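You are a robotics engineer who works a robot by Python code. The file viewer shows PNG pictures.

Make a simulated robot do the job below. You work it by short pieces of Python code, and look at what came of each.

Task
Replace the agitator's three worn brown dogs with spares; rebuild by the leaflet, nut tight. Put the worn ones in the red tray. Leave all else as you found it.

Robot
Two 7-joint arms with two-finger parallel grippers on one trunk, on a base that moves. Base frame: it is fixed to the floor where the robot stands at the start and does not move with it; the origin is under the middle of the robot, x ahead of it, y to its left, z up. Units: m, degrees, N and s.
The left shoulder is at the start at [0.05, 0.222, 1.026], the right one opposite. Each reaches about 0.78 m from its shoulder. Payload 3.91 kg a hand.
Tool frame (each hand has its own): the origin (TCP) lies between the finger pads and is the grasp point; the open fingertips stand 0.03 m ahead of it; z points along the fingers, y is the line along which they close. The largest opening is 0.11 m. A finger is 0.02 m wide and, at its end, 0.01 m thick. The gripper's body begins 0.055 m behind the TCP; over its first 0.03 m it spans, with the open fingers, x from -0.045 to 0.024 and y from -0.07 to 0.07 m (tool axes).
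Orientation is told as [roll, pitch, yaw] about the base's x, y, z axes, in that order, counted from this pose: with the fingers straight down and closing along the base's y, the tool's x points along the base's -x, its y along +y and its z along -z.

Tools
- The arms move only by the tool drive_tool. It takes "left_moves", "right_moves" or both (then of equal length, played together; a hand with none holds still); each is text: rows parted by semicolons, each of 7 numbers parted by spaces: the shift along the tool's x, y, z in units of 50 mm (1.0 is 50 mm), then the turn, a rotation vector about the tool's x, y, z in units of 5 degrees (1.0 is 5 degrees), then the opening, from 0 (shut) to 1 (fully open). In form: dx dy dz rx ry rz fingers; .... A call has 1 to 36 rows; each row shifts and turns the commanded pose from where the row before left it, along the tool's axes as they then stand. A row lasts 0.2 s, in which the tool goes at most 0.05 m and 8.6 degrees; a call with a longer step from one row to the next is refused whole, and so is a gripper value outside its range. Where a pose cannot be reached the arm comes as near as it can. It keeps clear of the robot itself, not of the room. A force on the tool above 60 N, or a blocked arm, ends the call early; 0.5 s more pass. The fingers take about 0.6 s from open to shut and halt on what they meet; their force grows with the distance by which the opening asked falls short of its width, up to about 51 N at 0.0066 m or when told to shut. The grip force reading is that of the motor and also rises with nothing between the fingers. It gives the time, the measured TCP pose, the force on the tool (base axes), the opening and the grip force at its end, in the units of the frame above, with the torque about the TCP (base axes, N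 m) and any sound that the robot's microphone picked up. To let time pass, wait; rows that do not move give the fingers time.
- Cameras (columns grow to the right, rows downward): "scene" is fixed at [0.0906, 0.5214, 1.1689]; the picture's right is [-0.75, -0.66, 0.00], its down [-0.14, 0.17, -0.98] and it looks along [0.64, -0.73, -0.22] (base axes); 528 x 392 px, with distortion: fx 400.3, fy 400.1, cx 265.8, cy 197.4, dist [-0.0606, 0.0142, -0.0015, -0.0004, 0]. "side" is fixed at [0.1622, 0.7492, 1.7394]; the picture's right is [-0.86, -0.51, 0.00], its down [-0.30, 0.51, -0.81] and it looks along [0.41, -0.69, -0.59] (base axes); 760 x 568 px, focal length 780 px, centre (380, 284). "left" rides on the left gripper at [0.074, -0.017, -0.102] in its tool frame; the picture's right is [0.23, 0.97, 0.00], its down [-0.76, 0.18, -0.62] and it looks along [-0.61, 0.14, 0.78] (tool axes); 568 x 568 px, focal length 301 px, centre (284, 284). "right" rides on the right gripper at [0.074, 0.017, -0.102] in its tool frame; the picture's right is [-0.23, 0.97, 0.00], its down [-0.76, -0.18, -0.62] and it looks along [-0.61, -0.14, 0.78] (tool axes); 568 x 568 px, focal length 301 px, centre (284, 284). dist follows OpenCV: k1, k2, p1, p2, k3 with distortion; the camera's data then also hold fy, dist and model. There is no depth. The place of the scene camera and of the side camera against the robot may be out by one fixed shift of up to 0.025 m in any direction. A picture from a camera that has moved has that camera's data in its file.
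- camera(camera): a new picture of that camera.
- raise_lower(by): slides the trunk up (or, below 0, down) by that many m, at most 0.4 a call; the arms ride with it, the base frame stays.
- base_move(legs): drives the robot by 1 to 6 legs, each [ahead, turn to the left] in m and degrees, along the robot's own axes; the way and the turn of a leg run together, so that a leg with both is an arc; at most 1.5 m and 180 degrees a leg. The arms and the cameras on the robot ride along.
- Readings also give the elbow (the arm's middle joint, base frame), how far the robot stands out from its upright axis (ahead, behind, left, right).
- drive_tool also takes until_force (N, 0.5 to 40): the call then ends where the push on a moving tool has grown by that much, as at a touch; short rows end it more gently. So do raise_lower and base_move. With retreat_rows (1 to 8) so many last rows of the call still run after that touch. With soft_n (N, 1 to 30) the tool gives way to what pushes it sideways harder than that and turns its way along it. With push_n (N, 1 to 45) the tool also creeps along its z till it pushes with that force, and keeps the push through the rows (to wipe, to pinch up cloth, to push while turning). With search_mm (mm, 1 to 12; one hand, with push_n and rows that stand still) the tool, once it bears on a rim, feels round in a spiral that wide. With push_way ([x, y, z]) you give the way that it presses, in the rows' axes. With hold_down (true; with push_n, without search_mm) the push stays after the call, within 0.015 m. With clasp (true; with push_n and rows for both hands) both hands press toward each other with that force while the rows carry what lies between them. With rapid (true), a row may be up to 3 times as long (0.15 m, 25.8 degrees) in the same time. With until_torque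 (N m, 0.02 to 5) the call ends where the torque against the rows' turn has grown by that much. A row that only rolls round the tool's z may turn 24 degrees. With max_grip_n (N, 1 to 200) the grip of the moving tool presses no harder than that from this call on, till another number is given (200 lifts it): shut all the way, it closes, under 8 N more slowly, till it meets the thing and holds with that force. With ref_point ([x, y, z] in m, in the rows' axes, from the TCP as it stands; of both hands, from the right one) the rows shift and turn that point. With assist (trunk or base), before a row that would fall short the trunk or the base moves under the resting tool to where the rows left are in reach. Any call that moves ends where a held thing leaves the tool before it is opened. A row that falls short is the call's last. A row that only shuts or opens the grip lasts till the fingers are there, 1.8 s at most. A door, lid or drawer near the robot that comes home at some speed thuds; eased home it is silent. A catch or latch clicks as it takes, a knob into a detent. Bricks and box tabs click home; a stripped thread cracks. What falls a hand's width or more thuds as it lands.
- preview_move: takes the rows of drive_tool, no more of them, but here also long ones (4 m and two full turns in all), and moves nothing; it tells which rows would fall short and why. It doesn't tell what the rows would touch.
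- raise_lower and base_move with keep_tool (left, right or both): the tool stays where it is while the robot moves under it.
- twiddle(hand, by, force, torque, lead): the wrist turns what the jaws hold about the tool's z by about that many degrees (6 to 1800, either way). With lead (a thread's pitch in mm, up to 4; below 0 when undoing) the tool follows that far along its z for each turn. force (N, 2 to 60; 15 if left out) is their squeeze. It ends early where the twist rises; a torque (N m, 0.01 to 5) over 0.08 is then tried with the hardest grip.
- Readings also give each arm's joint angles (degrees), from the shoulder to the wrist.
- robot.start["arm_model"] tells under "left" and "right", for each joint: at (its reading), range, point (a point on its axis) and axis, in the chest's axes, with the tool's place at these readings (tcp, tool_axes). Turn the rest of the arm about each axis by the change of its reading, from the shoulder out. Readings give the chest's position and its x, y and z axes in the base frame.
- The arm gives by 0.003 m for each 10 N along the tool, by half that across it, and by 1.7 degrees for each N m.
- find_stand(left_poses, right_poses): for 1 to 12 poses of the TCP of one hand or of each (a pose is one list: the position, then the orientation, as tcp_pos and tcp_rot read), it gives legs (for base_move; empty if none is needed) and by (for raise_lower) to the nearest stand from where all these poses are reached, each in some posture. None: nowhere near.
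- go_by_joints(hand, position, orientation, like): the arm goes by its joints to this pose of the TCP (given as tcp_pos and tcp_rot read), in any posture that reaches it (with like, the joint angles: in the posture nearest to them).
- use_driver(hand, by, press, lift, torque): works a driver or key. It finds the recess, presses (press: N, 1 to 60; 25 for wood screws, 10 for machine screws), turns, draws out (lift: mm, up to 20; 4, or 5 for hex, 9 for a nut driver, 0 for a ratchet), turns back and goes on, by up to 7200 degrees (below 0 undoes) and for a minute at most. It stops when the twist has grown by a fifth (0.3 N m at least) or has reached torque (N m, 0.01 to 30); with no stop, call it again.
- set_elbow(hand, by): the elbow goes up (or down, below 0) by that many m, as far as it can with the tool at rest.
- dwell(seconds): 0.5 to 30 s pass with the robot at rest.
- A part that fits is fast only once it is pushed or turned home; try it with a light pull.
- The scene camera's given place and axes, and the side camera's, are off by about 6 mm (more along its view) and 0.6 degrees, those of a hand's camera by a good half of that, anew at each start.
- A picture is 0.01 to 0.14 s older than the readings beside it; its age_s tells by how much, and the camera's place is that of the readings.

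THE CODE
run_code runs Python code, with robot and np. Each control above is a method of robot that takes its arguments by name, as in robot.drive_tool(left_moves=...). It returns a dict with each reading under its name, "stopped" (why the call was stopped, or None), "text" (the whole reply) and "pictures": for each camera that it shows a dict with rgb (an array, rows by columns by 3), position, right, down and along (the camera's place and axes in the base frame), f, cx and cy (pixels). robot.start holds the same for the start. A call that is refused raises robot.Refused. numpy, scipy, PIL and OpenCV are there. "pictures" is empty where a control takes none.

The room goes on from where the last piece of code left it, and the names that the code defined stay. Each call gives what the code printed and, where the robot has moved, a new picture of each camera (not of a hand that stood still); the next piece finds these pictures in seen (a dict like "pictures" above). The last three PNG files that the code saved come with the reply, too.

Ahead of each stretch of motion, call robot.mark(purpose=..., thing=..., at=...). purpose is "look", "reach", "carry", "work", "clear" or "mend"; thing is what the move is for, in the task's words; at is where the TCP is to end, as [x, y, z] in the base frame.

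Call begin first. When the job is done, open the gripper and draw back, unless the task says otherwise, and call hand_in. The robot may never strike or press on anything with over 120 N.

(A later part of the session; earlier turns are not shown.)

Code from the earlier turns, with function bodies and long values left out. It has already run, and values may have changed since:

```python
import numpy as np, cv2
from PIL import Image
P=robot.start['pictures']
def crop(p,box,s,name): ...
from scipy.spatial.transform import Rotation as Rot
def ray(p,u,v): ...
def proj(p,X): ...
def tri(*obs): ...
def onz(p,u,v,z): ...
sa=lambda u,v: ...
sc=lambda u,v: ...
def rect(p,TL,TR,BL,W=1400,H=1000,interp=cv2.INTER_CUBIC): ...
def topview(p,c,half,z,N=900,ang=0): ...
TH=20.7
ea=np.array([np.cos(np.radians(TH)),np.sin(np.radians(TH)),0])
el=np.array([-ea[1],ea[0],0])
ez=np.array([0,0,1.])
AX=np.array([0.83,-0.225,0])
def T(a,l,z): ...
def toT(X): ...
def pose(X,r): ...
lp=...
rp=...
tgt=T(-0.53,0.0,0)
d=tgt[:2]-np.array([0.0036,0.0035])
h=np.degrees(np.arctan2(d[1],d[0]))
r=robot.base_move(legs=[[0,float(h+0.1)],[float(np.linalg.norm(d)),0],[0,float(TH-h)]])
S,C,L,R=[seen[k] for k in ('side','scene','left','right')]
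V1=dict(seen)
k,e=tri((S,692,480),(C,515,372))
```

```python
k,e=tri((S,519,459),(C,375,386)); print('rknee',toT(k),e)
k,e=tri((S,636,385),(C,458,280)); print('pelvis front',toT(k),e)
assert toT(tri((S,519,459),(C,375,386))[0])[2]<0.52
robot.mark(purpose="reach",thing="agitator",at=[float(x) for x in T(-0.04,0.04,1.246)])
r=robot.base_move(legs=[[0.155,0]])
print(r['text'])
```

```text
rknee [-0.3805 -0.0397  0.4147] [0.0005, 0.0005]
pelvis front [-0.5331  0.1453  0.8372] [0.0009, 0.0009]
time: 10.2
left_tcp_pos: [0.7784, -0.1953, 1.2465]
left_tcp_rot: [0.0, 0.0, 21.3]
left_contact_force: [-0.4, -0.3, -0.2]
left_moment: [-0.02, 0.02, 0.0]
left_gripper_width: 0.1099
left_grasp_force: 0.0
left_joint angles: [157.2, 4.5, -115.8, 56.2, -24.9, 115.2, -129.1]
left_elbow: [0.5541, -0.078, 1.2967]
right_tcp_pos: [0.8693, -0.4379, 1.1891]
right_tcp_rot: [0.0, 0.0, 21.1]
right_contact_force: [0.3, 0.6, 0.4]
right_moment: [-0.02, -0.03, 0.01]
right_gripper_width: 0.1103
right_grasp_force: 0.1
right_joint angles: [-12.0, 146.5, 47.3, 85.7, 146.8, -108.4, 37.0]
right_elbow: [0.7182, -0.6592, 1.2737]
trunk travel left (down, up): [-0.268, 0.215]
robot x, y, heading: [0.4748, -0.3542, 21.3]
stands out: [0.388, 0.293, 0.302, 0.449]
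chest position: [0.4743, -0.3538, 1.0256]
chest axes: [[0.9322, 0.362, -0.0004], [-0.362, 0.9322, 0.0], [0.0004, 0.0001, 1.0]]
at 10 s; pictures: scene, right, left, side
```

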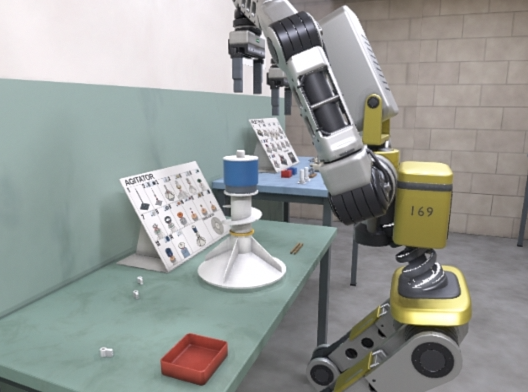

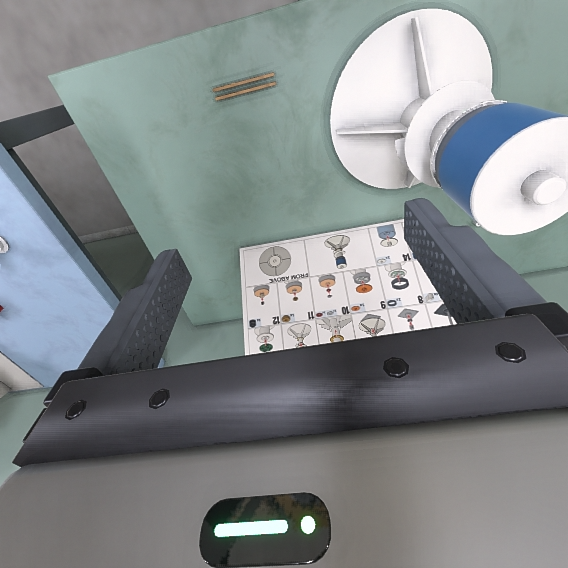

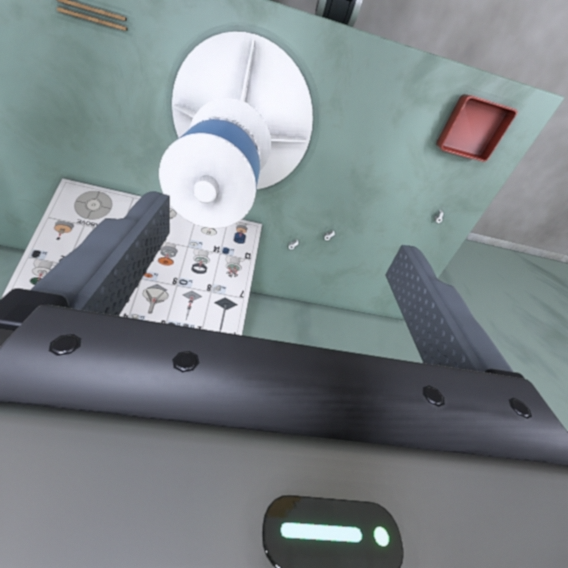

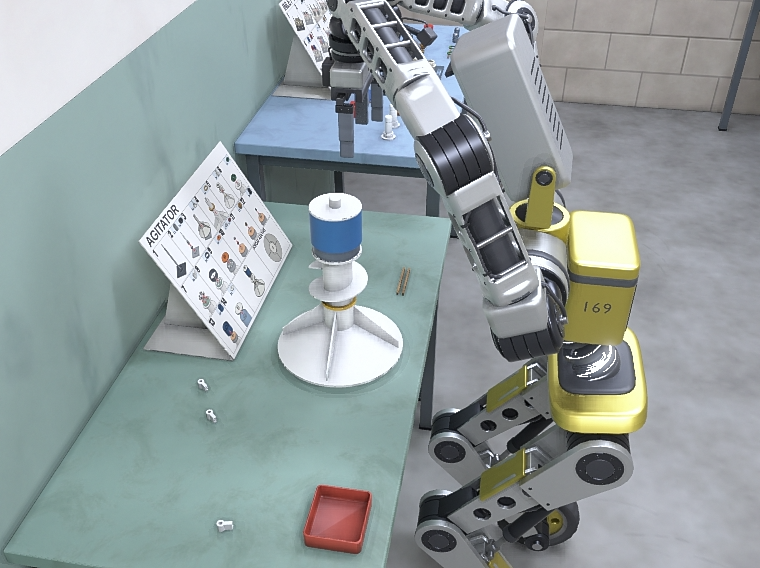

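```python
V2=dict(seen); st=r
R0=np.diag([-1.,1,-1])
def RM(rpy): return Rot.from_euler('xyz',rpy,degrees=True).as_matrix()@R0
def RPY(M): return Rot.from_matrix(M@R0.T).as_euler('xyz',degrees=True)
def cur(h): return np.array(st[h+'_tcp_pos'],float),RM(st[h+'_tcp_rot'])
LOG=[]
def keep(tag,pics,h=None):
    for k,p in pics.items():
        if k in('left','right'):
            LOG.append(dict(tag=tag,cam=k,p=p,tcp=cur(k),w=st[k+'_gripper_width']))
keep('v2',seen)
crop(seen['right'],(420,80,568,250),6,'a.png')
crop(seen['left'],(140,100,290,240),6,'b.png')
crop(seen['right'],(235,215,460,360),6,'c.png')
```

```text
at 10 s; pictures: a.png, b.png, c.png
```

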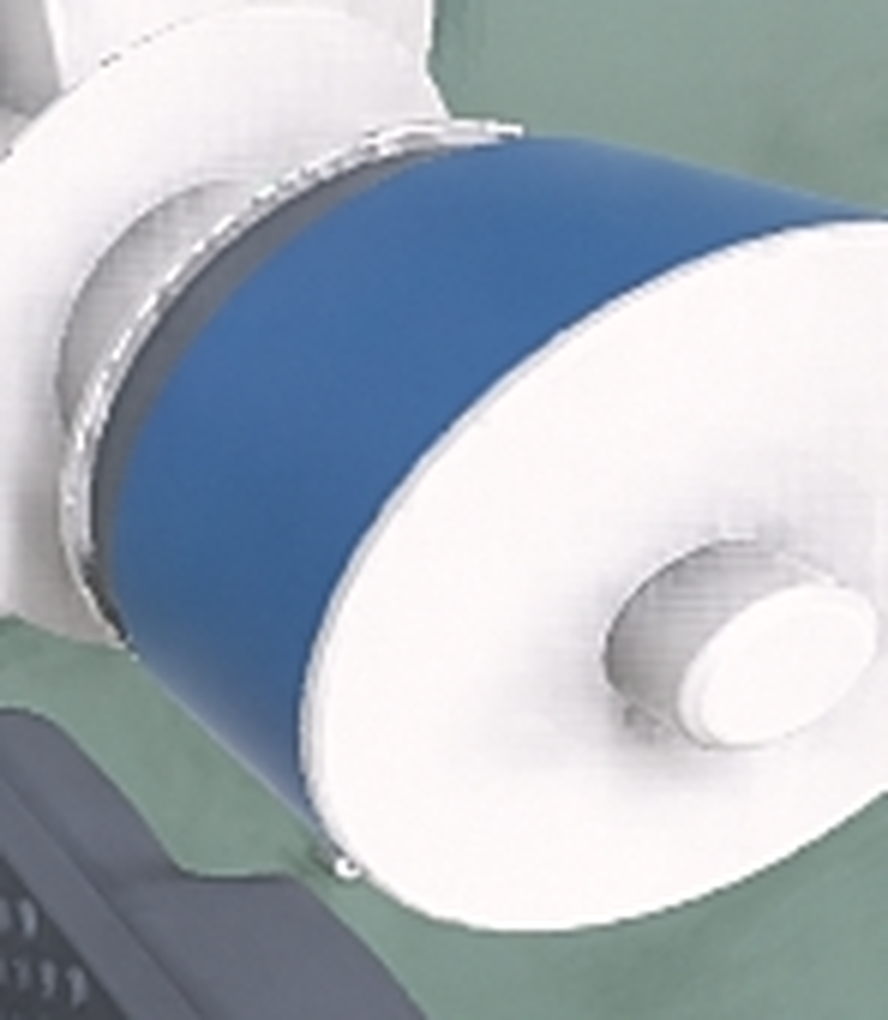

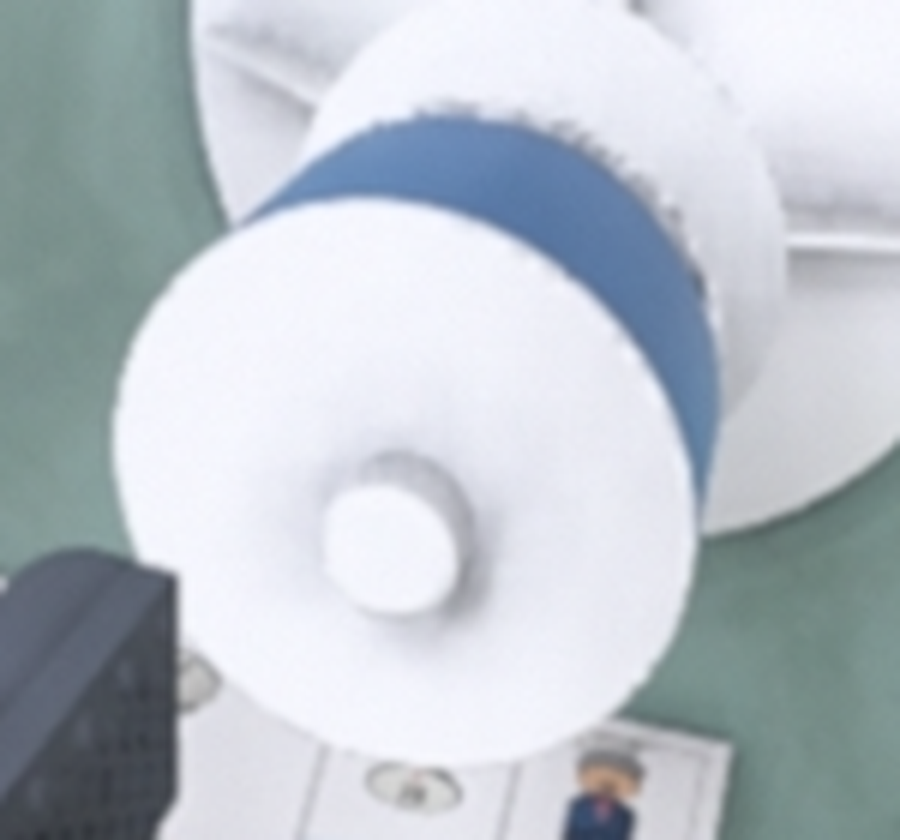

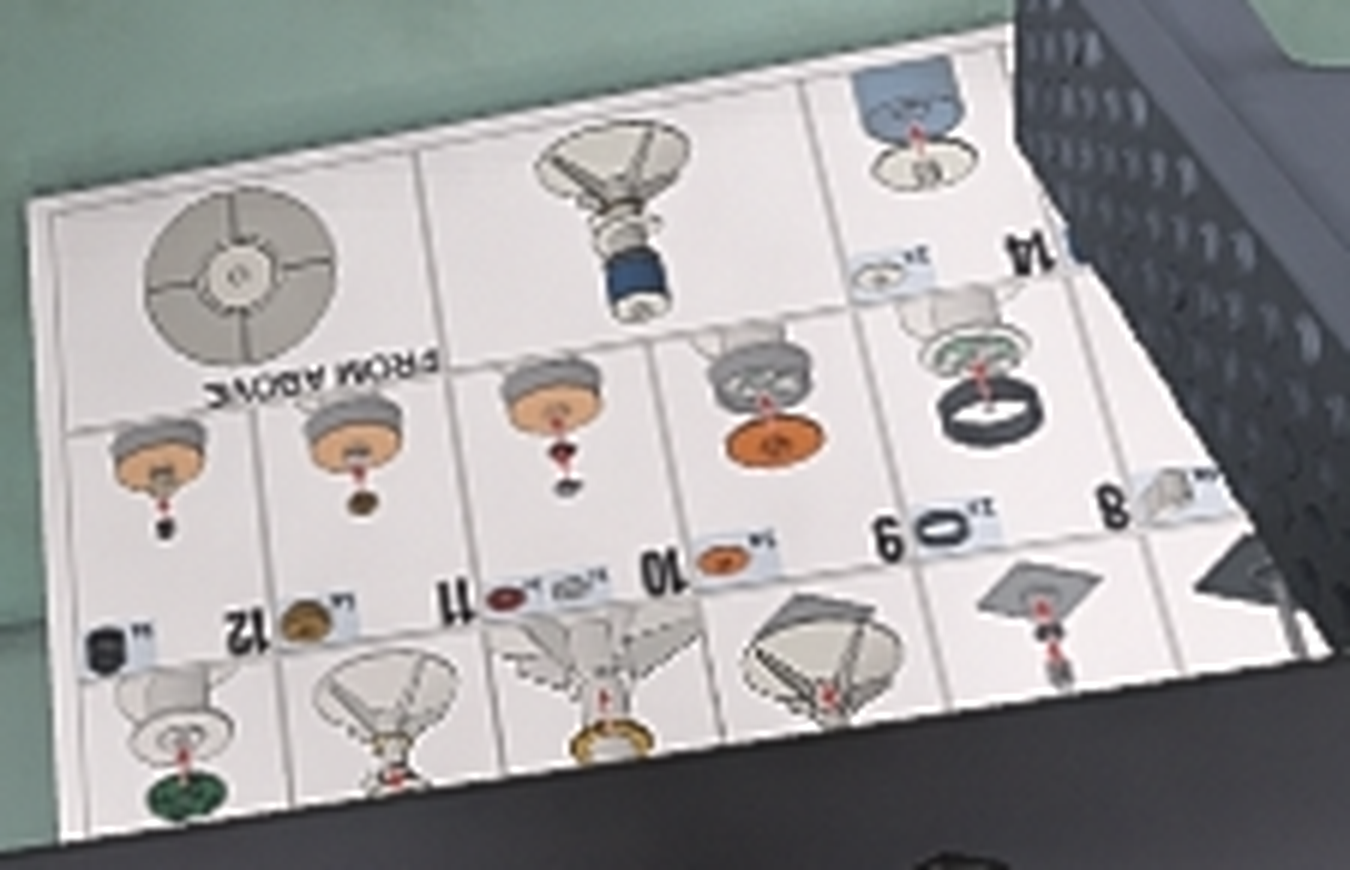

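```python
from scipy.optimize import least_squares, minimize
from scipy import ndimage as ndi
L,R,S,C=[seen[k] for k in('left','right','side','scene')]
def U(box,s,u,v): return (box[0]+u/s-0.5,box[1]+v/s-0.5)
kr=U((420,80),6,778,662); kl=U((140,100),6,391,547); kl1=U((150,120),5,250,925)
X,e=tri((R,*kr),(L,*kl)); print(X,toT(X),e)
def circ(c,r,n=120,a0=0,a1=360):
    t=np.radians(np.linspace(a0,a1,n)); return np.array(c)+r*np.stack([np.cos(t),np.sin(t),0*t],1)
def show(p,box,s,name,curves=(),pts=(),gamma=1.0):
    im=np.array(Image.fromarray(p['rgb']).crop(box).resize((int((box[2]-box[0])*s),int((box[3]-box[1])*s)),Image.LANCZOS))
    if gamma!=1: im=(255*(im/255.)**gamma).astype(np.uint8)
    im=np.ascontiguousarray(im)
    cols=[(255,0,0),(0,200,0),(0,0,255),(255,0,255),(0,200,200),(255,160,0)]
    for i,cv in enumerate(curves):
        q=(np.atleast_2d(proj(p,cv))+0.5-np.array(box[:2]))*s
        cv2.polylines(im,[np.round(q*8).astype(np.int32)],False,cols[i%6],1,cv2.LINE_AA,3)
    for i,X in enumerate(pts):
        q=(proj(p,X)+0.5-np.array(box[:2]))*s
        cv2.drawMarker(im,(int(q[0]),int(q[1])),cols[i%6],cv2.MARKER_CROSS,14,1)
    if name: Image.fromarray(im).save(name)
    return im
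def fitcirc(obs,x0,fix={}):
    # obs: list of (p,[(u,v)...]); params cx,cy,z,r
    free=[i for i in range(4) if i not in fix]
    def full(x):
        y=np.array(x0,float); y[free]=x
        for k,v in fix.items(): y[k]=v
        return y
    def res(x):
        y=full(x);o=[]
        for p,uv in obs:
            for u,v in uv:
                a,d=ray(p,u,v);Q=a+d*(y[2]-a[2])/d[2];o.append(np.linalg.norm(Q[:2]-y[:2])-y[3])
        return np.array(o)
    s=least_squares(res,np.array(x0,float)[free]);return full(s.x).round(4),round(float(np.sqrt(np.mean(s.fun**2))),5)
lidR=[U((420,80),6,*q) for q in [(870,222),(700,262),(560,345),(440,455),(350,575),(315,720),(350,860),(430,915),(540,930),(700,895),(860,810)]]
lidL=[U((140,100),6,*q) for q in [(360,196),(500,228),(600,305),(670,410),(698,530),(660,670),(560,745),(330,745),(200,660),(125,530),(115,430),(160,305),(250,225)]]
print(fitcirc([(R,lidR),(L,lidL)],[0.83,-0.225,1.04,0.04]))
cupR=[U((420,80),6,*q) for q in [(520,137),(400,175),(280,245),(190,345),(130,460),(113,560)]]
c,_=fitcirc([(R,lidR),(L,lidL)],[0.83,-0.225,1.04,0.04])
print('cup bottom',fitcirc([(R,cupR)],[c[0],c[1],0.97,0.042],{0:c[0],1:c[1],3:c[3]}))
knR=[U((420,80),6,*q) for q in [(605,660),(630,600),(690,552),(740,540),(640,710)]]
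print('knob base',fitcirc([(R,knR)],[c[0],c[1],c[2],0.01],{2:c[2]}))
for k,p in (('S',S),('C',C)):
    pass
cv=[circ(c[:3],c[3]),circ(X,0.0095)]
a=show(R,(420,80,568,250),5,None,cv);b=show(L,(140,100,290,270),5,None,cv)
Image.fromarray(np.hstack([a,b])).save('a.png')
a=show(S,(290,180,380,320),6,None,cv);b=show(C,(205,140,275,245),8,None,cv)
Image.fromarray(np.hstack([a,b])).save('b.png')
```

```text
[ 0.8481 -0.2397  1.0702] [ 0.0117 -0.0201  1.0702] [0.0024, 0.0024]
(array([ 0.8477, -0.2393,  1.0555,  0.0474]), 0.00171)
cup bottom (array([ 0.8477, -0.2393,  0.9902,  0.0474]), 0.0019)
knob base (array([ 0.8514, -0.2378,  1.0555,  0.0115]), 0.00016)
at 10 s; pictures: a.png, b.png
```

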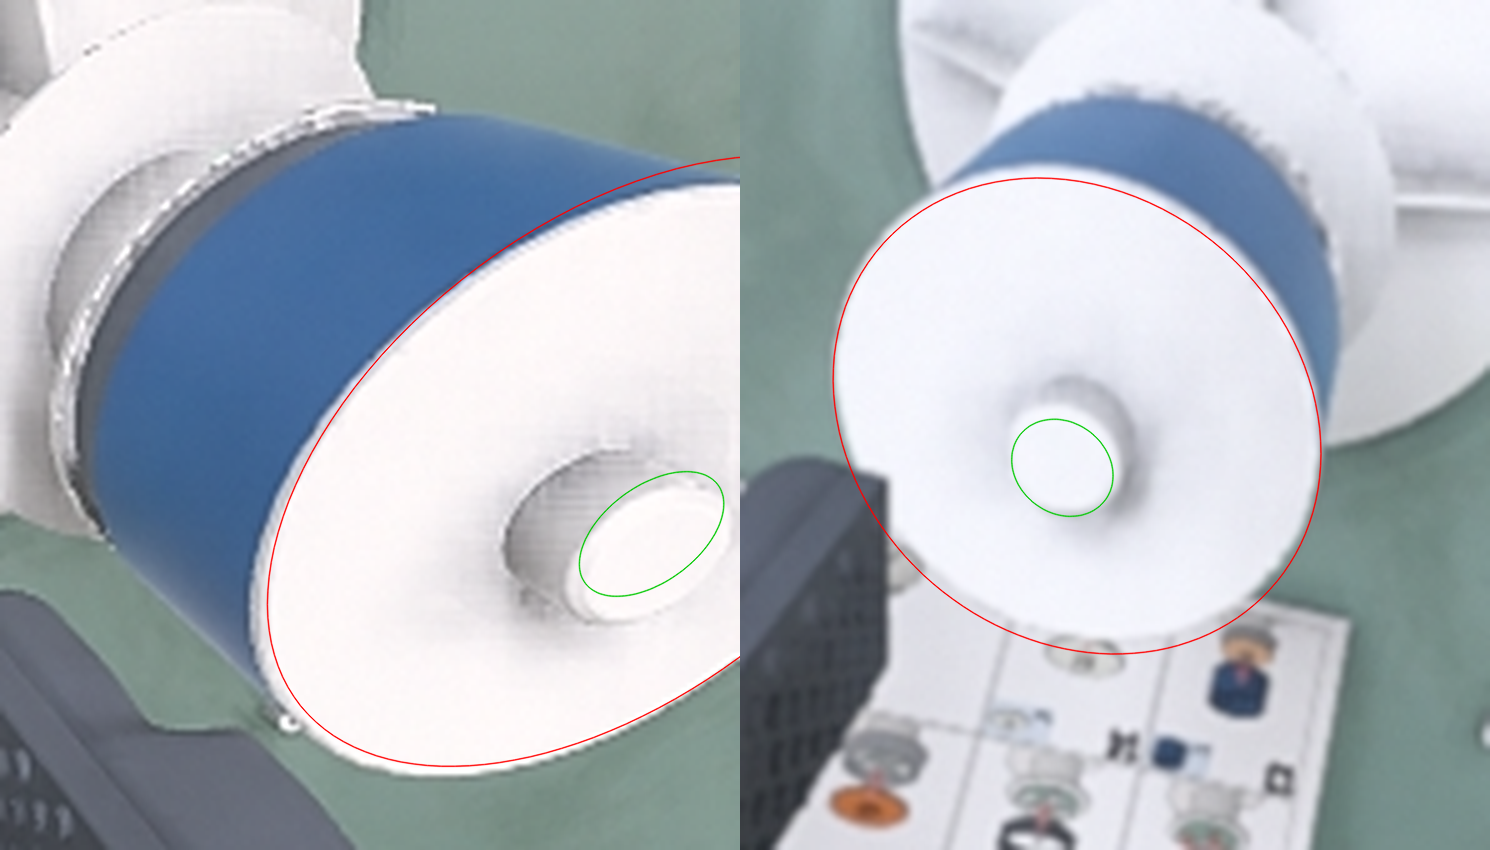

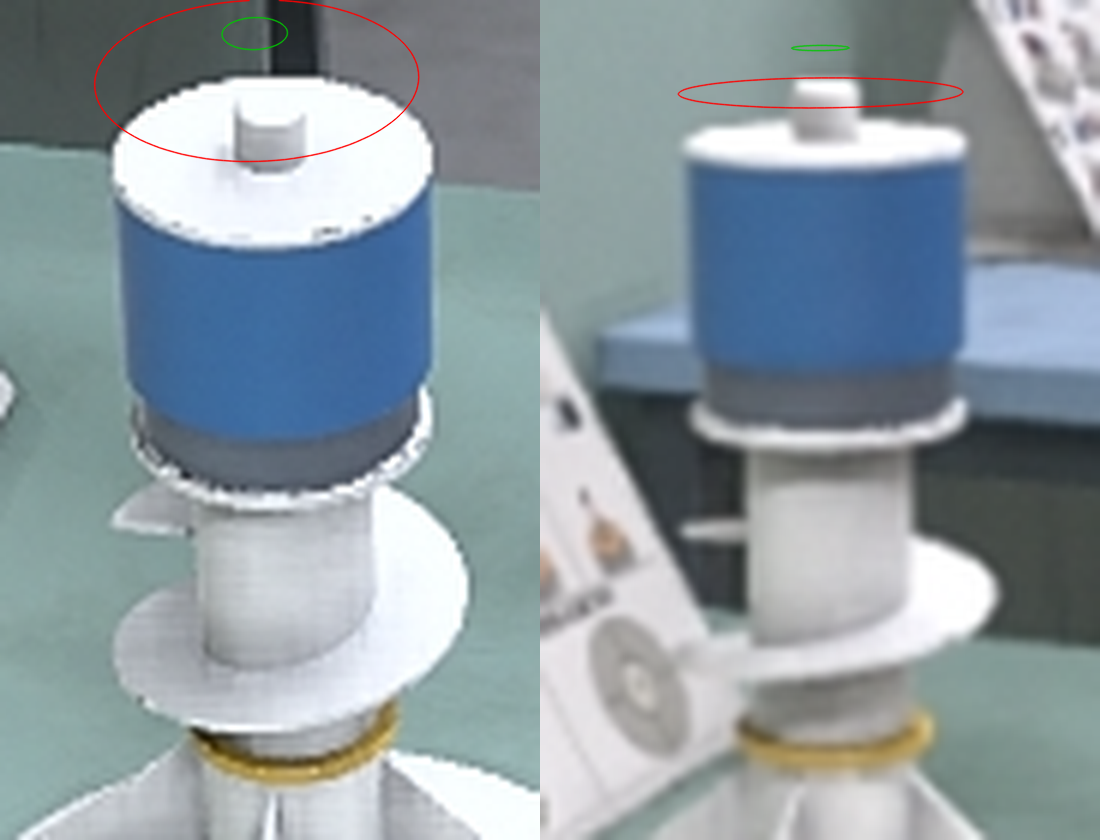

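```python
def camtool(p,tcp):
    t,M=tcp; Rc=np.stack([p['right'],p['down'],p['along']],1)
    return M.T@(np.array(p['position'])-t), M.T@Rc
for h in('left','right'):
    c_,Rc=camtool(seen[h],cur(h)); print(h,c_.round(4),Rc.T.round(4))
def fingercurves(h,w,tcp=None):
    t,M=tcp or cur(h); out=[]
    for s in(1,-1):
        y=s*w/2
        q=np.array([[0.01,y,-0.03],[0.01,y,0.03],[-0.01,y,0.03],[-0.01,y,-0.03]]); out.append(t+q@M.T)
        q=np.array([[0.01,y,0.03],[0.01,y+s*0.01,0.03],[0.01,y+s*0.01,0.0]]); out.append(t+q@M.T)
    return out
cv=fingercurves('right',0.1103)
a=show(R,(100,230,220,380),6,None,cv,gamma=0.6);b=show(R,(390,180,510,330),6,None,cv,gamma=0.6)
Image.fromarray(np.hstack([a,b])).save('a.png')
cv=fingercurves('left',0.1099)
a=show(L,(70,175,190,325),6,None,cv,gamma=0.6);b=show(L,(370,230,490,380),6,None,cv,gamma=0.6)
Image.fromarray(np.hstack([a,b])).save('b.png')
```

```text
left [ 0.0759 -0.0173 -0.1012] [[ 2.269e-01  9.740e-01  9.000e-04]
 [-7.624e-01  1.782e-01 -6.220e-01]
 [-6.059e-01  1.405e-01  7.830e-01]]
right [ 0.0748  0.0173 -0.1033] [[-2.270e-01  9.740e-01 -3.000e-04]
 [-7.621e-01 -1.779e-01 -6.224e-01]
 [-6.062e-01 -1.411e-01  7.827e-01]]
at 10 s; pictures: a.png, b.png
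```

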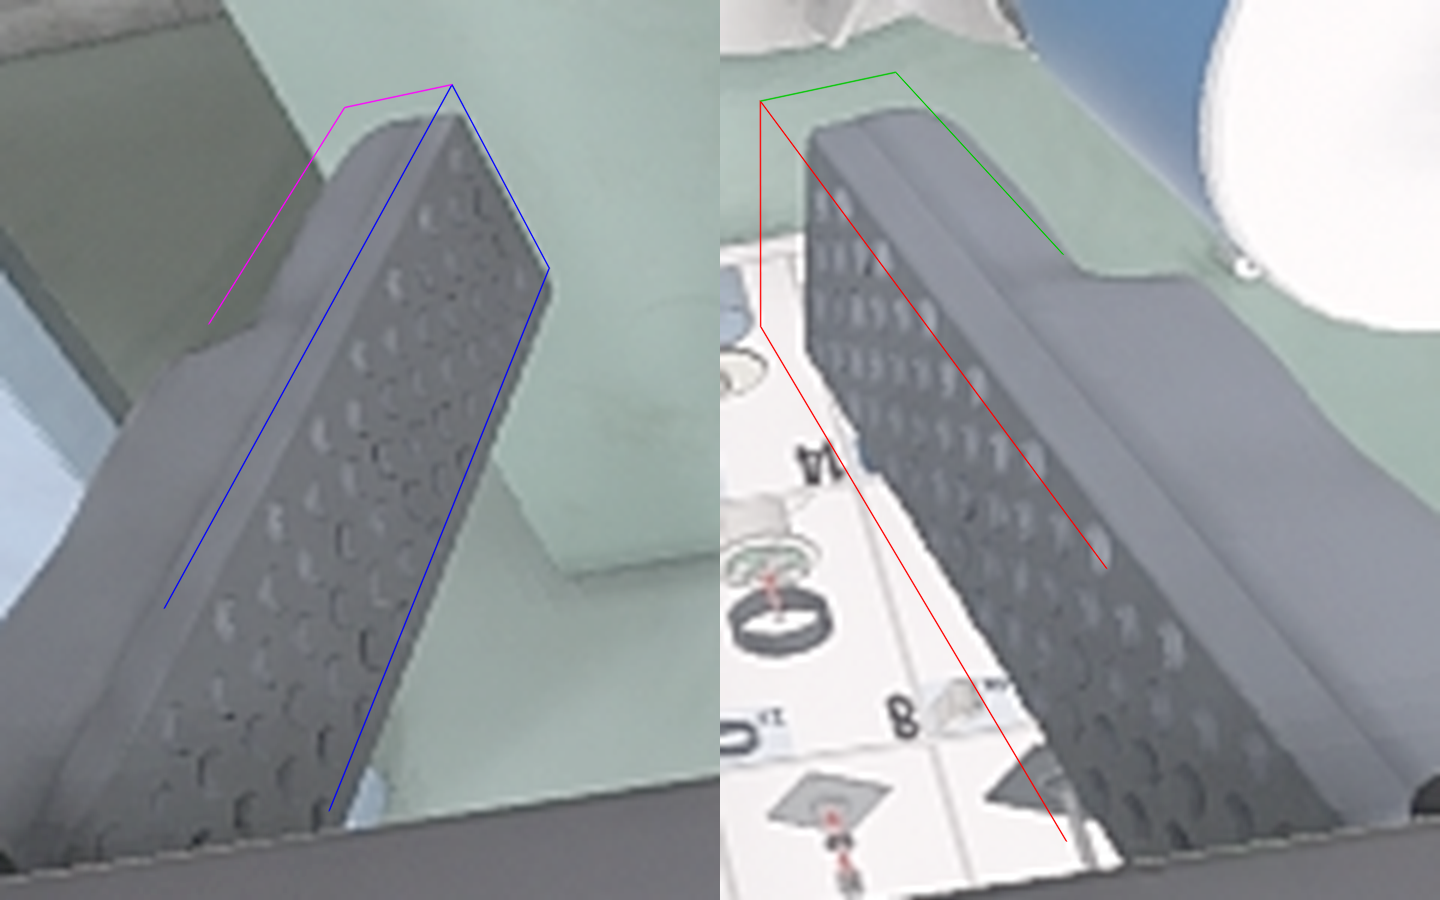

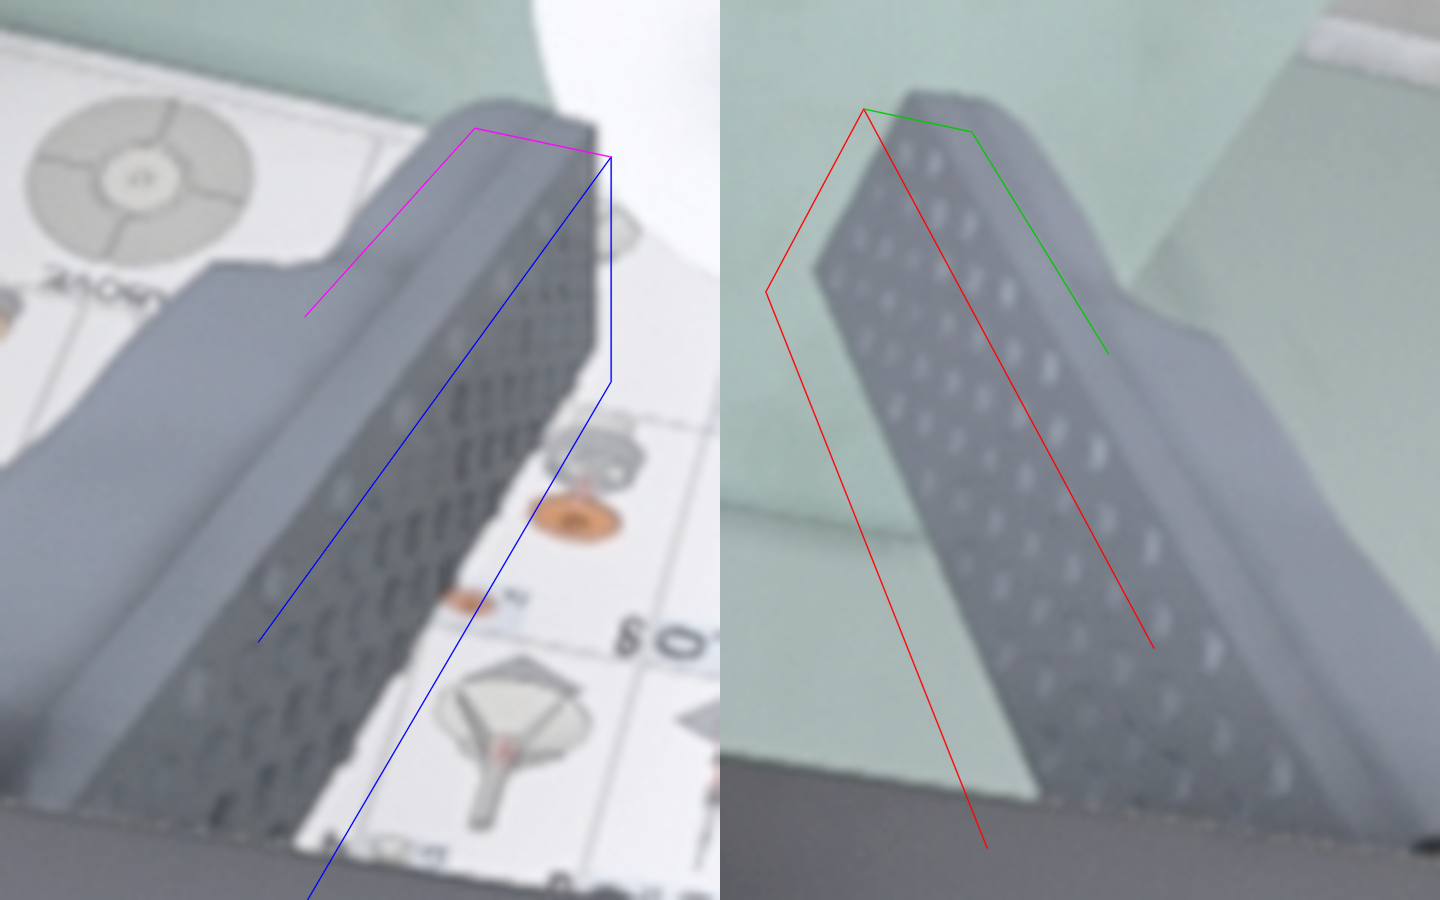

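```python
for V in (P,V1,V2):
    l,r_=V['left'],V['right']
    print(l['position'],r_['position'],np.linalg.norm(l['position']-r_['position']).round(5), l['along'],r_['along'])
print(repr(V2['left']['position']),V2['left']['position'][0])
print(robot.camera(camera='left')['text'])
q=robot.camera(camera='left'); print({k:v for k,v in q['pictures']['left'].items() if k!='rgb'}); print(q.keys())
```

```text
[0.2663 0.0201 1.3488] [ 0.2633 -0.2045  1.2926] 0.23154 [ 0.607   0.1412 -0.7821] [ 0.608  -0.1419 -0.7811]
[ 0.5699 -0.295   1.3476] [ 0.648  -0.5056  1.2916] 0.23149 [ 0.5147  0.3518 -0.7819] [ 0.6169  0.0869 -0.7822]
[ 0.714  -0.239   1.3477] [ 0.7933 -0.4487  1.2924] 0.23091 [ 0.5135  0.351  -0.783 ] [ 0.6164  0.0866 -0.7827]
array([ 0.714 , -0.239 ,  1.3477]) 0.714
taken
{'position': array([ 0.714 , -0.239 ,  1.3477]), 'right': array([-0.5652,  0.825 , -0.0009]), 'down': array([0.6456, 0.443 , 0.622 ]), 'along': array([ 0.5135,  0.351 , -0.783 ]), 'f': 300.8, 'cx': 284.0, 'cy': 284.0, 'age_s': 0.021}
dict_keys(['stopped', 'text', 'taken', 'pictures'])
at 10 s; pictures: none, as the robot has not moved
```

```python
NOM={'left':(np.array([0.0742,-0.0172,-0.1022]),np.array([[0.227,0.9739,0],[-0.7618,0.1776,-0.623],[-0.6067,0.1414,0.7822]]).T),
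     'right':(np.array([0.0742,0.0172,-0.1022]),np.array([[-0.227,0.9739,0],[-0.7618,-0.1776,-0.623],[-0.6067,-0.1414,0.7822]]).T)}
for h in NOM:
    u,s_,vt=np.linalg.svd(NOM[h][1]); NOM[h]=(NOM[h][0],u@vt)
F=300.8
def toolcam(h,x):
    c,Rc=NOM[h]; Rc=Rot.from_rotvec(x[3:6]).as_matrix()@Rc
    return dict(position=c+x[:3],right=Rc[:,0],down=Rc[:,1],along=Rc[:,2],f=F,cx=283.5,cy=283.5)
FO={'right':{-1:dict(f=U((100,230),6,458,114),b=U((100,230),6,552,290),be=U((100,230),6,345,825),fe=U((100,230),6,130,800)),
             1:dict(f=U((390,180),6,88,135),b=U((390,180),6,88,352),be=U((390,180),6,405,860),fe=U((390,180),6,620,815))},
    'left':{-1:dict(f=U((70,175),6,597,125),b=U((70,175),6,597,350),be=U((70,175),6,295,840),fe=U((70,175),6,75,800)),
             1:dict(f=U((370,230),6,188,90),b=U((370,230),6,92,270),be=U((370,230),6,318,797),fe=U((370,230),6,630,825))}}
WW={'left':0.1099,'right':0.1103}
def linedist(a,b,q):
    d=(b-a)/np.linalg.norm(b-a); return d[0]*(q[1]-a[1])-d[1]*(q[0]-a[0])
def fres(h,x,g):
    cam=toolcam(h,x);o=[]
    for s in(-1,1):
        y=s*(WW[h]/2+g[0]); hw=0.01+g[1]; z=0.03+g[2]; f=FO[h][s]
        A=proj(cam,[hw,y,z]);B=proj(cam,[-hw,y,z])
        o+=list(A-f['f'])+list(B-f['b'])
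        o.append(linedist(B,proj(cam,[-hw,y,-0.03]),f['be'])); o.append(0.5*linedist(A,proj(cam,[hw,y,-0.03]),f['fe']))
    return np.array(o)/0.6
sig=np.array([0.002]*3+[np.radians(0.25)]*3)
def res(x):
    return np.r_[fres('left',x[:6],x[12:]),fres('right',x[6:12],x[12:]),x[:6]/sig,x[6:12]/sig,x[12:]/np.array([0.001,0.001,0.0007])]
s=least_squares(res,np.zeros(15),x_scale=1e-3)
print(s.x[:3]*1e3,np.degrees(s.x[3:6]),'\n',s.x[6:9]*1e3,np.degrees(s.x[9:12]),'\n',s.x[12:]*1e3); print(s.fun.round(1))
CAL={'left':s.x[:6],'right':s.x[6:12]}
def tcp_from_cam(h,p):
    c,Rc=NOM[h]; M=np.stack([p['right'],p['down'],p['along']],1)@Rc.T
    u,_,vt=np.linalg.svd(M);M=u@vt
    return np.array(p['position'])-M@c,M
def fix(h,p,tcp=None,cal=None):
    t,M=tcp_from_cam(h,p)
    if tcp is not None:
        t=(t+tcp[0])/2; M=Rot.from_matrix([M,tcp[1]]).mean().as_matrix()
    c=toolcam(h,CAL[h] if cal is None else cal)
    return dict(position=t+M@c['position'],right=M@c['right'],down=M@c['down'],along=M@c['along'],f=F,cx=283.5,cy=283.5,rgb=p['rgb'],tcp=(t,M))
Lf,Rf=fix('left',L,cur('left')),fix('right',R,cur('right'))
print(tri((Rf,*kr),(Lf,*kl)))
print(fitcirc([(Rf,lidR),(Lf,lidL)],[0.83,-0.225,1.04,0.04]))
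```

```text
[-1.87763917 -0.90865559  2.17150914] [0.09539275 0.13329535 0.12013053] 
 [ 3.16512557 -2.42983825  0.78868998] [-0.11343476 -0.07039744 -0.22317923] 
 [ 1.37453579 -0.37616527 -0.3626244 ]
[-0.3 -0.2  0.1 -0.4  0.2  0.3  0.3 -0.1 -0.6  0.2  0.6 -1.1  0.9  0.9
  0.4  0.6  0.6 -2.7  0.8 -0.3 -0.6 -0.8 -0.1 -0.5 -0.9 -0.5  1.1  0.4
  0.5  0.5  1.6 -1.2  0.4 -0.5 -0.3 -0.9  1.4 -0.4 -0.5]
(array([ 0.8481, -0.24  ,  1.069 ]), [0.0003, 0.0003])
(array([ 0.8487, -0.24  ,  1.0526,  0.0474]), 0.00043)
at 10 s; pictures: none, as the robot has not moved
```

```python
AX=np.array([0.8484,-0.240,0]); TH=21.0
ea=np.array([np.cos(np.radians(TH)),np.sin(np.radians(TH)),0]); el=np.array([-ea[1],ea[0],0])
L1,R1=fix('left',V1['left']),fix('right',V1['right']); L0,R0c=fix('left',P['left']),fix('right',P['right'])
def grid(ims,name,ncol=None):
    ncol=ncol or len(ims); H=max(i.shape[0] for i in ims);W=max(i.shape[1] for i in ims)
    nr=-(-len(ims)//ncol); G=np.full((nr*H,ncol*W,3),255,np.uint8)
    for k,i in enumerate(ims): G[(k//ncol)*H:(k//ncol)*H+i.shape[0],(k%ncol)*W:(k%ncol)*W+i.shape[1]]=i
    Image.fromarray(G).save(name)
grid([show(Rf,(205,60,285,110),8,None),show(Lf,(50,0,130,50),8,None),show(R1,(230,155,310,205),8,None),show(L1,(65,100,145,150),8,None)],'a.png',2)
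grid([show(Lf,(275,205,355,265),8,None),show(L1,(255,260,335,320),8,None),show(Lf,(400,190,480,250),8,None),show(L0,(275,265,355,325),8,None)],'b.png',2)
for n,o in dict(cornerL=[(Lf,562,98),(L1,505,181),(L0,348,201),(R0c,545,143)],cornerR=[(Rf,49,76),(R1,107,174)],leafBR=[(Rf,239.5,248),(R1,259.5,299.5),(Lf,62,179)],leafBL=[(Lf,262,223.5),(L1,251,276.5)]).items():
    X,e=tri(*o);print(n,toT(X),e)
```

```text
cornerL [-0.1648  0.5497  0.7197] [0.0019, 0.0021, 0.0018, 0.0032]
cornerR [-0.1718 -0.544   0.7174] [0.0003, 0.0003]
leafBR [ 0.1933 -0.3485  0.7238] [0.0005, 0.001, 0.001]
leafBL [0.1977 0.0726 0.7254] [0.0001, 0.0001]
at 10 s; pictures: a.png, b.png
```

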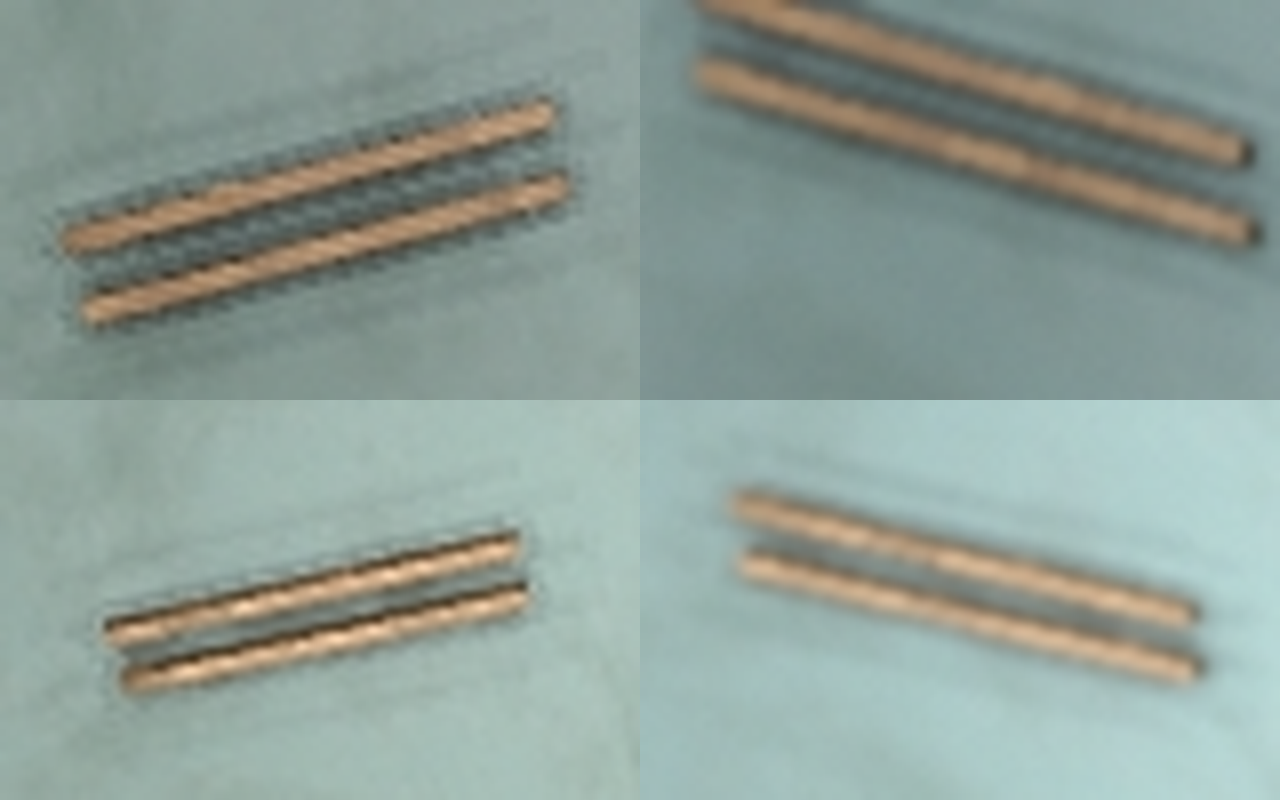

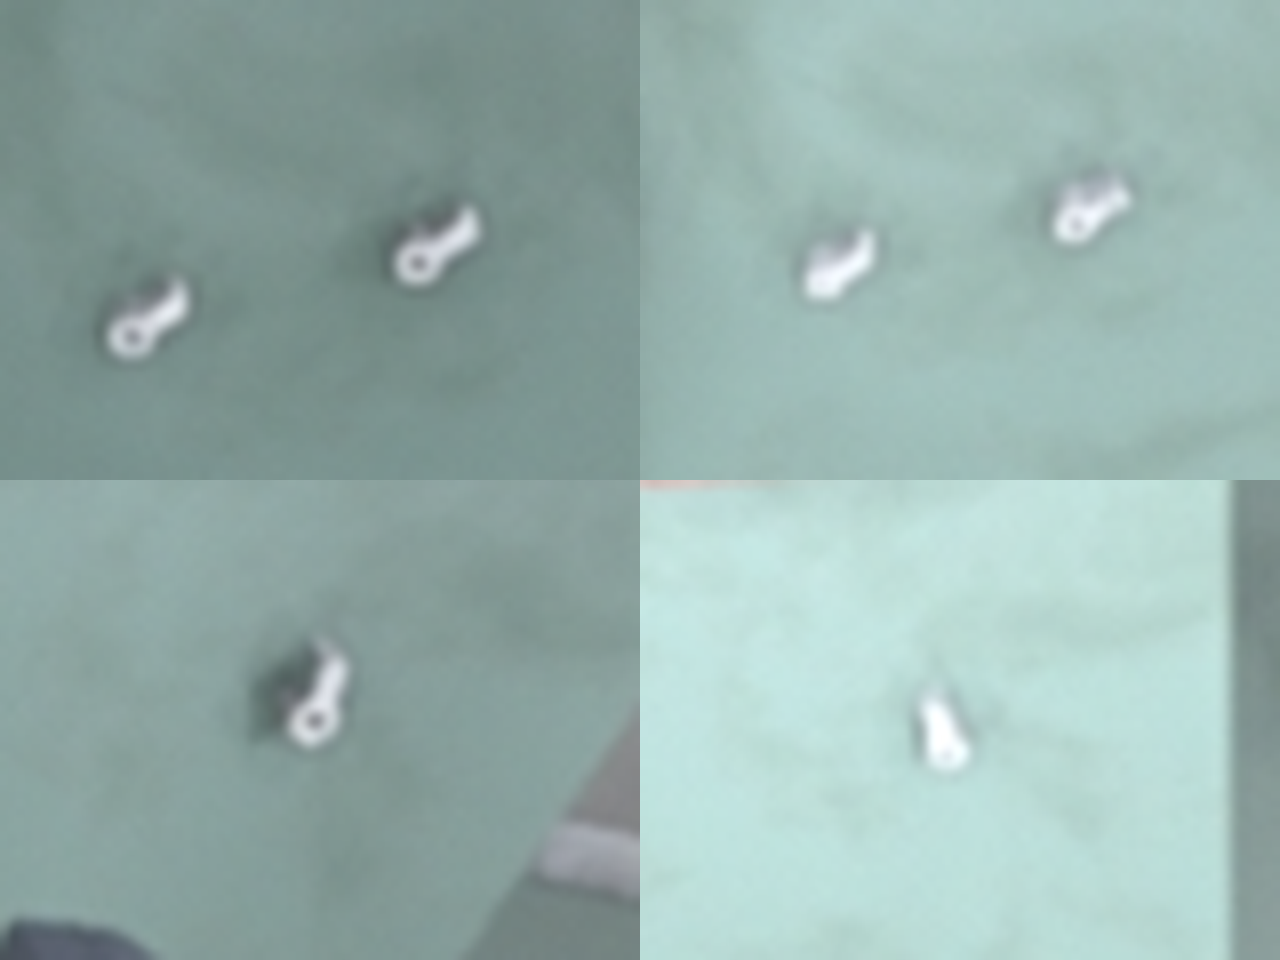

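```python
for n,o in dict(r1=[(Rf,*U((205,60),8,66,240)),(Lf,*U((50,0),8,58,2)),(R1,*U((230,155),8,108,236)),(L1,*U((65,100),8,92,103))],
                r2=[(Rf,*U((205,60),8,553,113)),(Lf,*U((50,0),8,603,152)),(R1,*U((230,155),8,518,148)),(L1,*U((65,100),8,556,212))],
                r3=[(Rf,*U((205,60),8,84,314)),(Lf,*U((50,0),8,58,72)),(R1,*U((230,155),8,124,284)),(L1,*U((65,100),8,100,165))],
                r4=[(Rf,*U((205,60),8,570,186)),(Lf,*U((50,0),8,612,232)),(R1,*U((230,155),8,527,198)),(L1,*U((65,100),8,560,270))],
                s1=[(Lf,*U((275,205),8,133,336)),(L1,*U((255,260),8,186,280))],
                s2=[(Lf,*U((275,205),8,419,263)),(L1,*U((255,260),8,437,224))],
                s3=[(Lf,*U((400,190),8,314,241)),(L0,*U((275,265),8,306,272))]).items():
    X,e=tri(*o);print(n,toT(X),e)
for n,b,h,t in (('s1',(275,205),(133,336),(180,297)),('s2',(275,205),(419,263),(470,225)),('s3',(400,190),(314,241),(334,182))):
    A=toT(onz(Lf,*U(b,8,*h),0.735));B=toT(onz(Lf,*U(b,8,*t),0.735));print(n,A,B,np.degrees(np.arctan2(B[1]-A[1],B[0]-A[0])))
print('tray',[toT(onz(Lf,*q,0.745)) for q in [(468,96),(516,109),(484,160),(441,149)]])
AM=robot.start['arm_model']
def fk(h,q,chest=None):
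    m=AM[h];Rr=np.eye(3);t=np.zeros(3);pts=[]
    for i in range(7):
        p_=np.array(m['point'][i]);a=np.array(m['axis'][i]);a=a/np.linalg.norm(a)
        pts.append(Rr@p_+t)
        Ri=Rot.from_rotvec(a*np.radians(q[i]-m['at'][i])).as_matrix()
        t=t+Rr@(p_-Ri@p_);Rr=Rr@Ri
    X=Rr@np.array(m['tcp'])+t;M=Rr@np.array(m['tool_axes']).T
    cp=np.array(st['chest position']) if chest is None else chest;CA=np.array(st['chest axes']).T
    return cp+CA@X,CA@M,[cp+CA@p_ for p_ in pts]
for h in('left','right'): print(fk(h,st[h+'_joint angles'])[:2],cur(h))
```

```text
r1 [-0.0973 -0.299   0.7226] [0.0008, 0.0013, 0.0005, 0.0002]
r2 [-0.0973 -0.1991  0.7233] [0.0005, 0.0014, 0.0009, 0.0019]
r3 [-0.0858 -0.2987  0.7257] [0.0007, 0.0011, 0.0012, 0.0008]
r4 [-0.085  -0.1989  0.7229] [0.0004, 0.0011, 0.0007, 0.0014]
s1 [0.2411 0.1524 0.7258] [0.0005, 0.0005]
s2 [0.197  0.2276 0.7272] [0.0006, 0.0006]
s3 [0.0937 0.4525 0.7342] [0.0003, 0.0003]
s1 [0.2358 0.1504 0.735 ] [0.2197 0.1605 0.735 ] 147.89875110416446
s2 [0.193  0.2248 0.735 ] [0.1778 0.235  0.735 ] 146.13630943118176
s3 [0.093  0.4517 0.735 ] [0.076  0.4475 0.735 ] -166.12247019679205
tray [array([-0.1289,  0.369 ,  0.745 ]), array([-0.131,  0.462,  0.745]), array([-0.0429,  0.4619,  0.745 ]), array([-0.0418,  0.3707,  0.745 ])]
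(array([ 0.77771354, -0.19635568,  1.24577724]), array([[-9.31927141e-01, -3.62703036e-01, -5.76667866e-04],
       [-3.62703015e-01,  9.31926616e-01,  8.39039953e-04],
       [ 2.23636178e-04,  9.39817827e-04, -1.00000004e+00]])) (array([ 0.7784, -0.1953,  1.2465]), array([[-0.93169123, -0.36325123,  0.        ],
       [-0.36325123,  0.93169123,  0.        ],
       [ 0.        ,  0.        , -1.        ]]))
(array([ 0.86941636, -0.43867411,  1.19025906]), array([[-9.32888506e-01, -3.60226019e-01,  3.85620794e-04],
       [-3.60226295e-01,  9.32888317e-01, -7.97655784e-05],
       [-3.40475355e-04, -2.65994897e-04, -1.00000025e+00]])) (array([ 0.8693, -0.4379,  1.1891]), array([[-0.93295353, -0.35999681,  0.        ],
       [-0.35999681,  0.93295353,  0.        ],
       [ 0.        ,  0.        , -1.        ]]))
at 10 s; pictures: none, as the robot has not moved
```

```python
from scipy.spatial.transform import Slerp
def YM(yaw,pitch=0,roll=0):  # yaw relative to the table's 'ahead'
    return Rot.from_euler('z',TH+yaw,degrees=True).as_matrix()@Rot.from_euler('xy',[roll,pitch],degrees=True).as_matrix()@R0
def best(h,pics=None):
    t,M=cur(h)
    if pics and h in pics:
        t2,M2=tcp_from_cam(h,pics[h]); return (t+t2)/2,Rot.from_matrix([M,M2]).mean().as_matrix()
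    return t,M
CMD={h:best(h,V2) for h in('left','right')}; OP={'left':1.0,'right':1.0}
def plan(h,wps,v=0.04,w=7.5,blend=0.03,n=None,start=None):
    # wps: list of (pos, M or None, opening or None); returns poses per row
    p0,M0=start or CMD[h]; Ps=[np.array(p0)];Ms=[M0];Os=[OP[h]]
    for q in wps:
        Ps.append(np.array(q[0],float)); Ms.append(Ms[-1] if len(q)<2 or q[1] is None else q[1]); Os.append(Os[-1] if len(q)<3 or q[2] is None else q[2])
    Ps=np.array(Ps);K=len(Ps)-1;N=200
    s=np.linspace(0,K,K*N+1); i=np.minimum(s.astype(int),K-1);f=s-i
    X=Ps[i]+(Ps[i+1]-Ps[i])*f[:,None]
    Ls=np.linalg.norm(np.diff(Ps,axis=0),axis=1)
    for k in range(1,K):
        b=min(blend,0.45*Ls[k-1],0.45*Ls[k])
        if b<1e-3: continue
        s0,s1=k-b/Ls[k-1],k+b/Ls[k]; m=(s>=s0)&(s<=s1)
        u=np.interp(s[m],[s0,k,s1],[0,0.5,1])[:,None]
        A=Ps[k]+(Ps[k-1]-Ps[k])*b/Ls[k-1];B=Ps[k]+(Ps[k+1]-Ps[k])*b/Ls[k]
        X[m]=(1-u)**2*A+2*u*(1-u)*Ps[k]+u*u*B
    sl=Slerp(np.arange(K+1),Rot.from_matrix(np.array(Ms)));Q=sl(s)
    dc=np.maximum(np.linalg.norm(np.diff(X,axis=0),axis=1)/v,np.degrees((Q[:-1].inv()*Q[1:]).magnitude())/w)+1e-9
    c=np.r_[0,np.cumsum(dc)];tot=c[-1]
    if n is None: n=max(2,int(np.ceil(tot+1.6)))
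    wt=np.ones(n)
    for j,x in enumerate((0.55,)): wt[j]=min(wt[j],x)
    for j,x in enumerate((0.3,0.65)): wt[-1-j]=min(wt[-1-j],x) if n>j+1 else wt[-1-j]
    cc=np.cumsum(wt)/wt.sum()*tot; ss=np.interp(cc,c,s); ss[-1]=K
    return [(np.array([np.interp(x,s,X[:,j]) for j in range(3)]),sl(min(x,K)).as_matrix(),float(np.interp(x,np.arange(K+1),Os))) for x in ss]
def rows(h,poses,start=None):
    p,M=start or CMD[h];out=[]
    for q,N,o in poses:
        d=M.T@(q-p)/0.05;r_=Rot.from_matrix(M.T@N).as_rotvec(degrees=True)/5
        out.append(' '.join('%.5f'%x for x in (*d,*r_))+' %.4f'%o);p,M=q,N
    return '; '.join(out)
PIC={}
def report(r,hs):
    for h in hs:
        t,M=best(h,r.get('pictures')); 
        e=Rot.from_matrix(M@CMD[h][1].T).as_rotvec(degrees=True)
        print(h,'T',toT(t),'rpy',(RPY(Rot.from_euler('z',-TH,degrees=True).as_matrix()@M)).round(1),'err mm',(np.array([(t-CMD[h][0])@x for x in(ea,el,ez)])*1e3).round(1),'deg',e.round(2),'w',r[h+'_gripper_width'],'g',r[h+'_grasp_force'],'F',r[h+'_contact_force'],'M',r[h+'_moment'],'q',r[h+'_joint angles'])
    known=('time','left_','right_','trunk travel','robot x','stands out','chest')
    extra=[l for l in r['text'].split('\n') if not l.startswith(known)]
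    print('t',r['time'],'chest z',r['chest position'][2],'stopped:',r['stopped'],extra)
def after(r,hs,tag=''):
    global st
    st=r
    for h in hs:
        p=r['pictures'].get(h) or robot.camera(camera=h)['pictures'][h]
        r['pictures'][h]=p
        PIC[h]=fix(h,p,cur(h)); LOG.append(dict(tag=tag,cam=h,p=p,tcp=cur(h),w=r[h+'_gripper_width'],cmd=CMD[h]))
    report(r,hs)
def run(tag='',left=None,right=None,**kw):
    a={};hs=[]
    for h,ps in(('left',left),('right',right)):
        if ps: a[h+'_moves']=rows(h,ps);hs.append(h)
    r=robot.drive_tool(**a,**kw)
    for h,ps in(('left',left),('right',right)):
        if ps: CMD[h]=(ps[-1][0],ps[-1][1]);OP[h]=ps[-1][2]
    after(r,hs,tag); return r
def prev(left=None,right=None):
    a={h+'_moves':rows(h,ps) for h,ps in(('left',left),('right',right)) if ps}
    t=robot.preview_move(**a)['text'];print(t);return t
def mark(pu,th,X): robot.mark(purpose=pu,thing=th,at=[round(float(x),4) for x in X])
def hold(h,n=1,o=None): return [(CMD[h][0],CMD[h][1],OP[h] if o is None else o)]*n
ps=plan('left',[(T(0,0,1.14),YM(0),0.5),(T(0,0,1.112),None,0.42)])
print(len(ps));prev(left=ps)
mark('reach','agitator lid',T(0,0,1.088))
r=run('above lid',left=ps)
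```

```text
6
every row is in reach
left T [3.000e-04 1.000e-04 1.111e+00] rpy [ 0.2  0.1 -0.1] err mm [ 0.3  0.1 -1. ] deg [ 0.19  0.13 -0.12] w 0.046 g 0.0 F [0.6, -0.1, 0.1] M [0.01, -0.02, 0.01] q [146.6, -0.7, -117.8, 68.8, -29.0, 93.3, -124.3]
t 12.0 chest z 1.0256 stopped: None ["left joints allow a turn about the tool's z of: [60.0, -310.0]"]
at 12 s; pictures: scene, left, side
```

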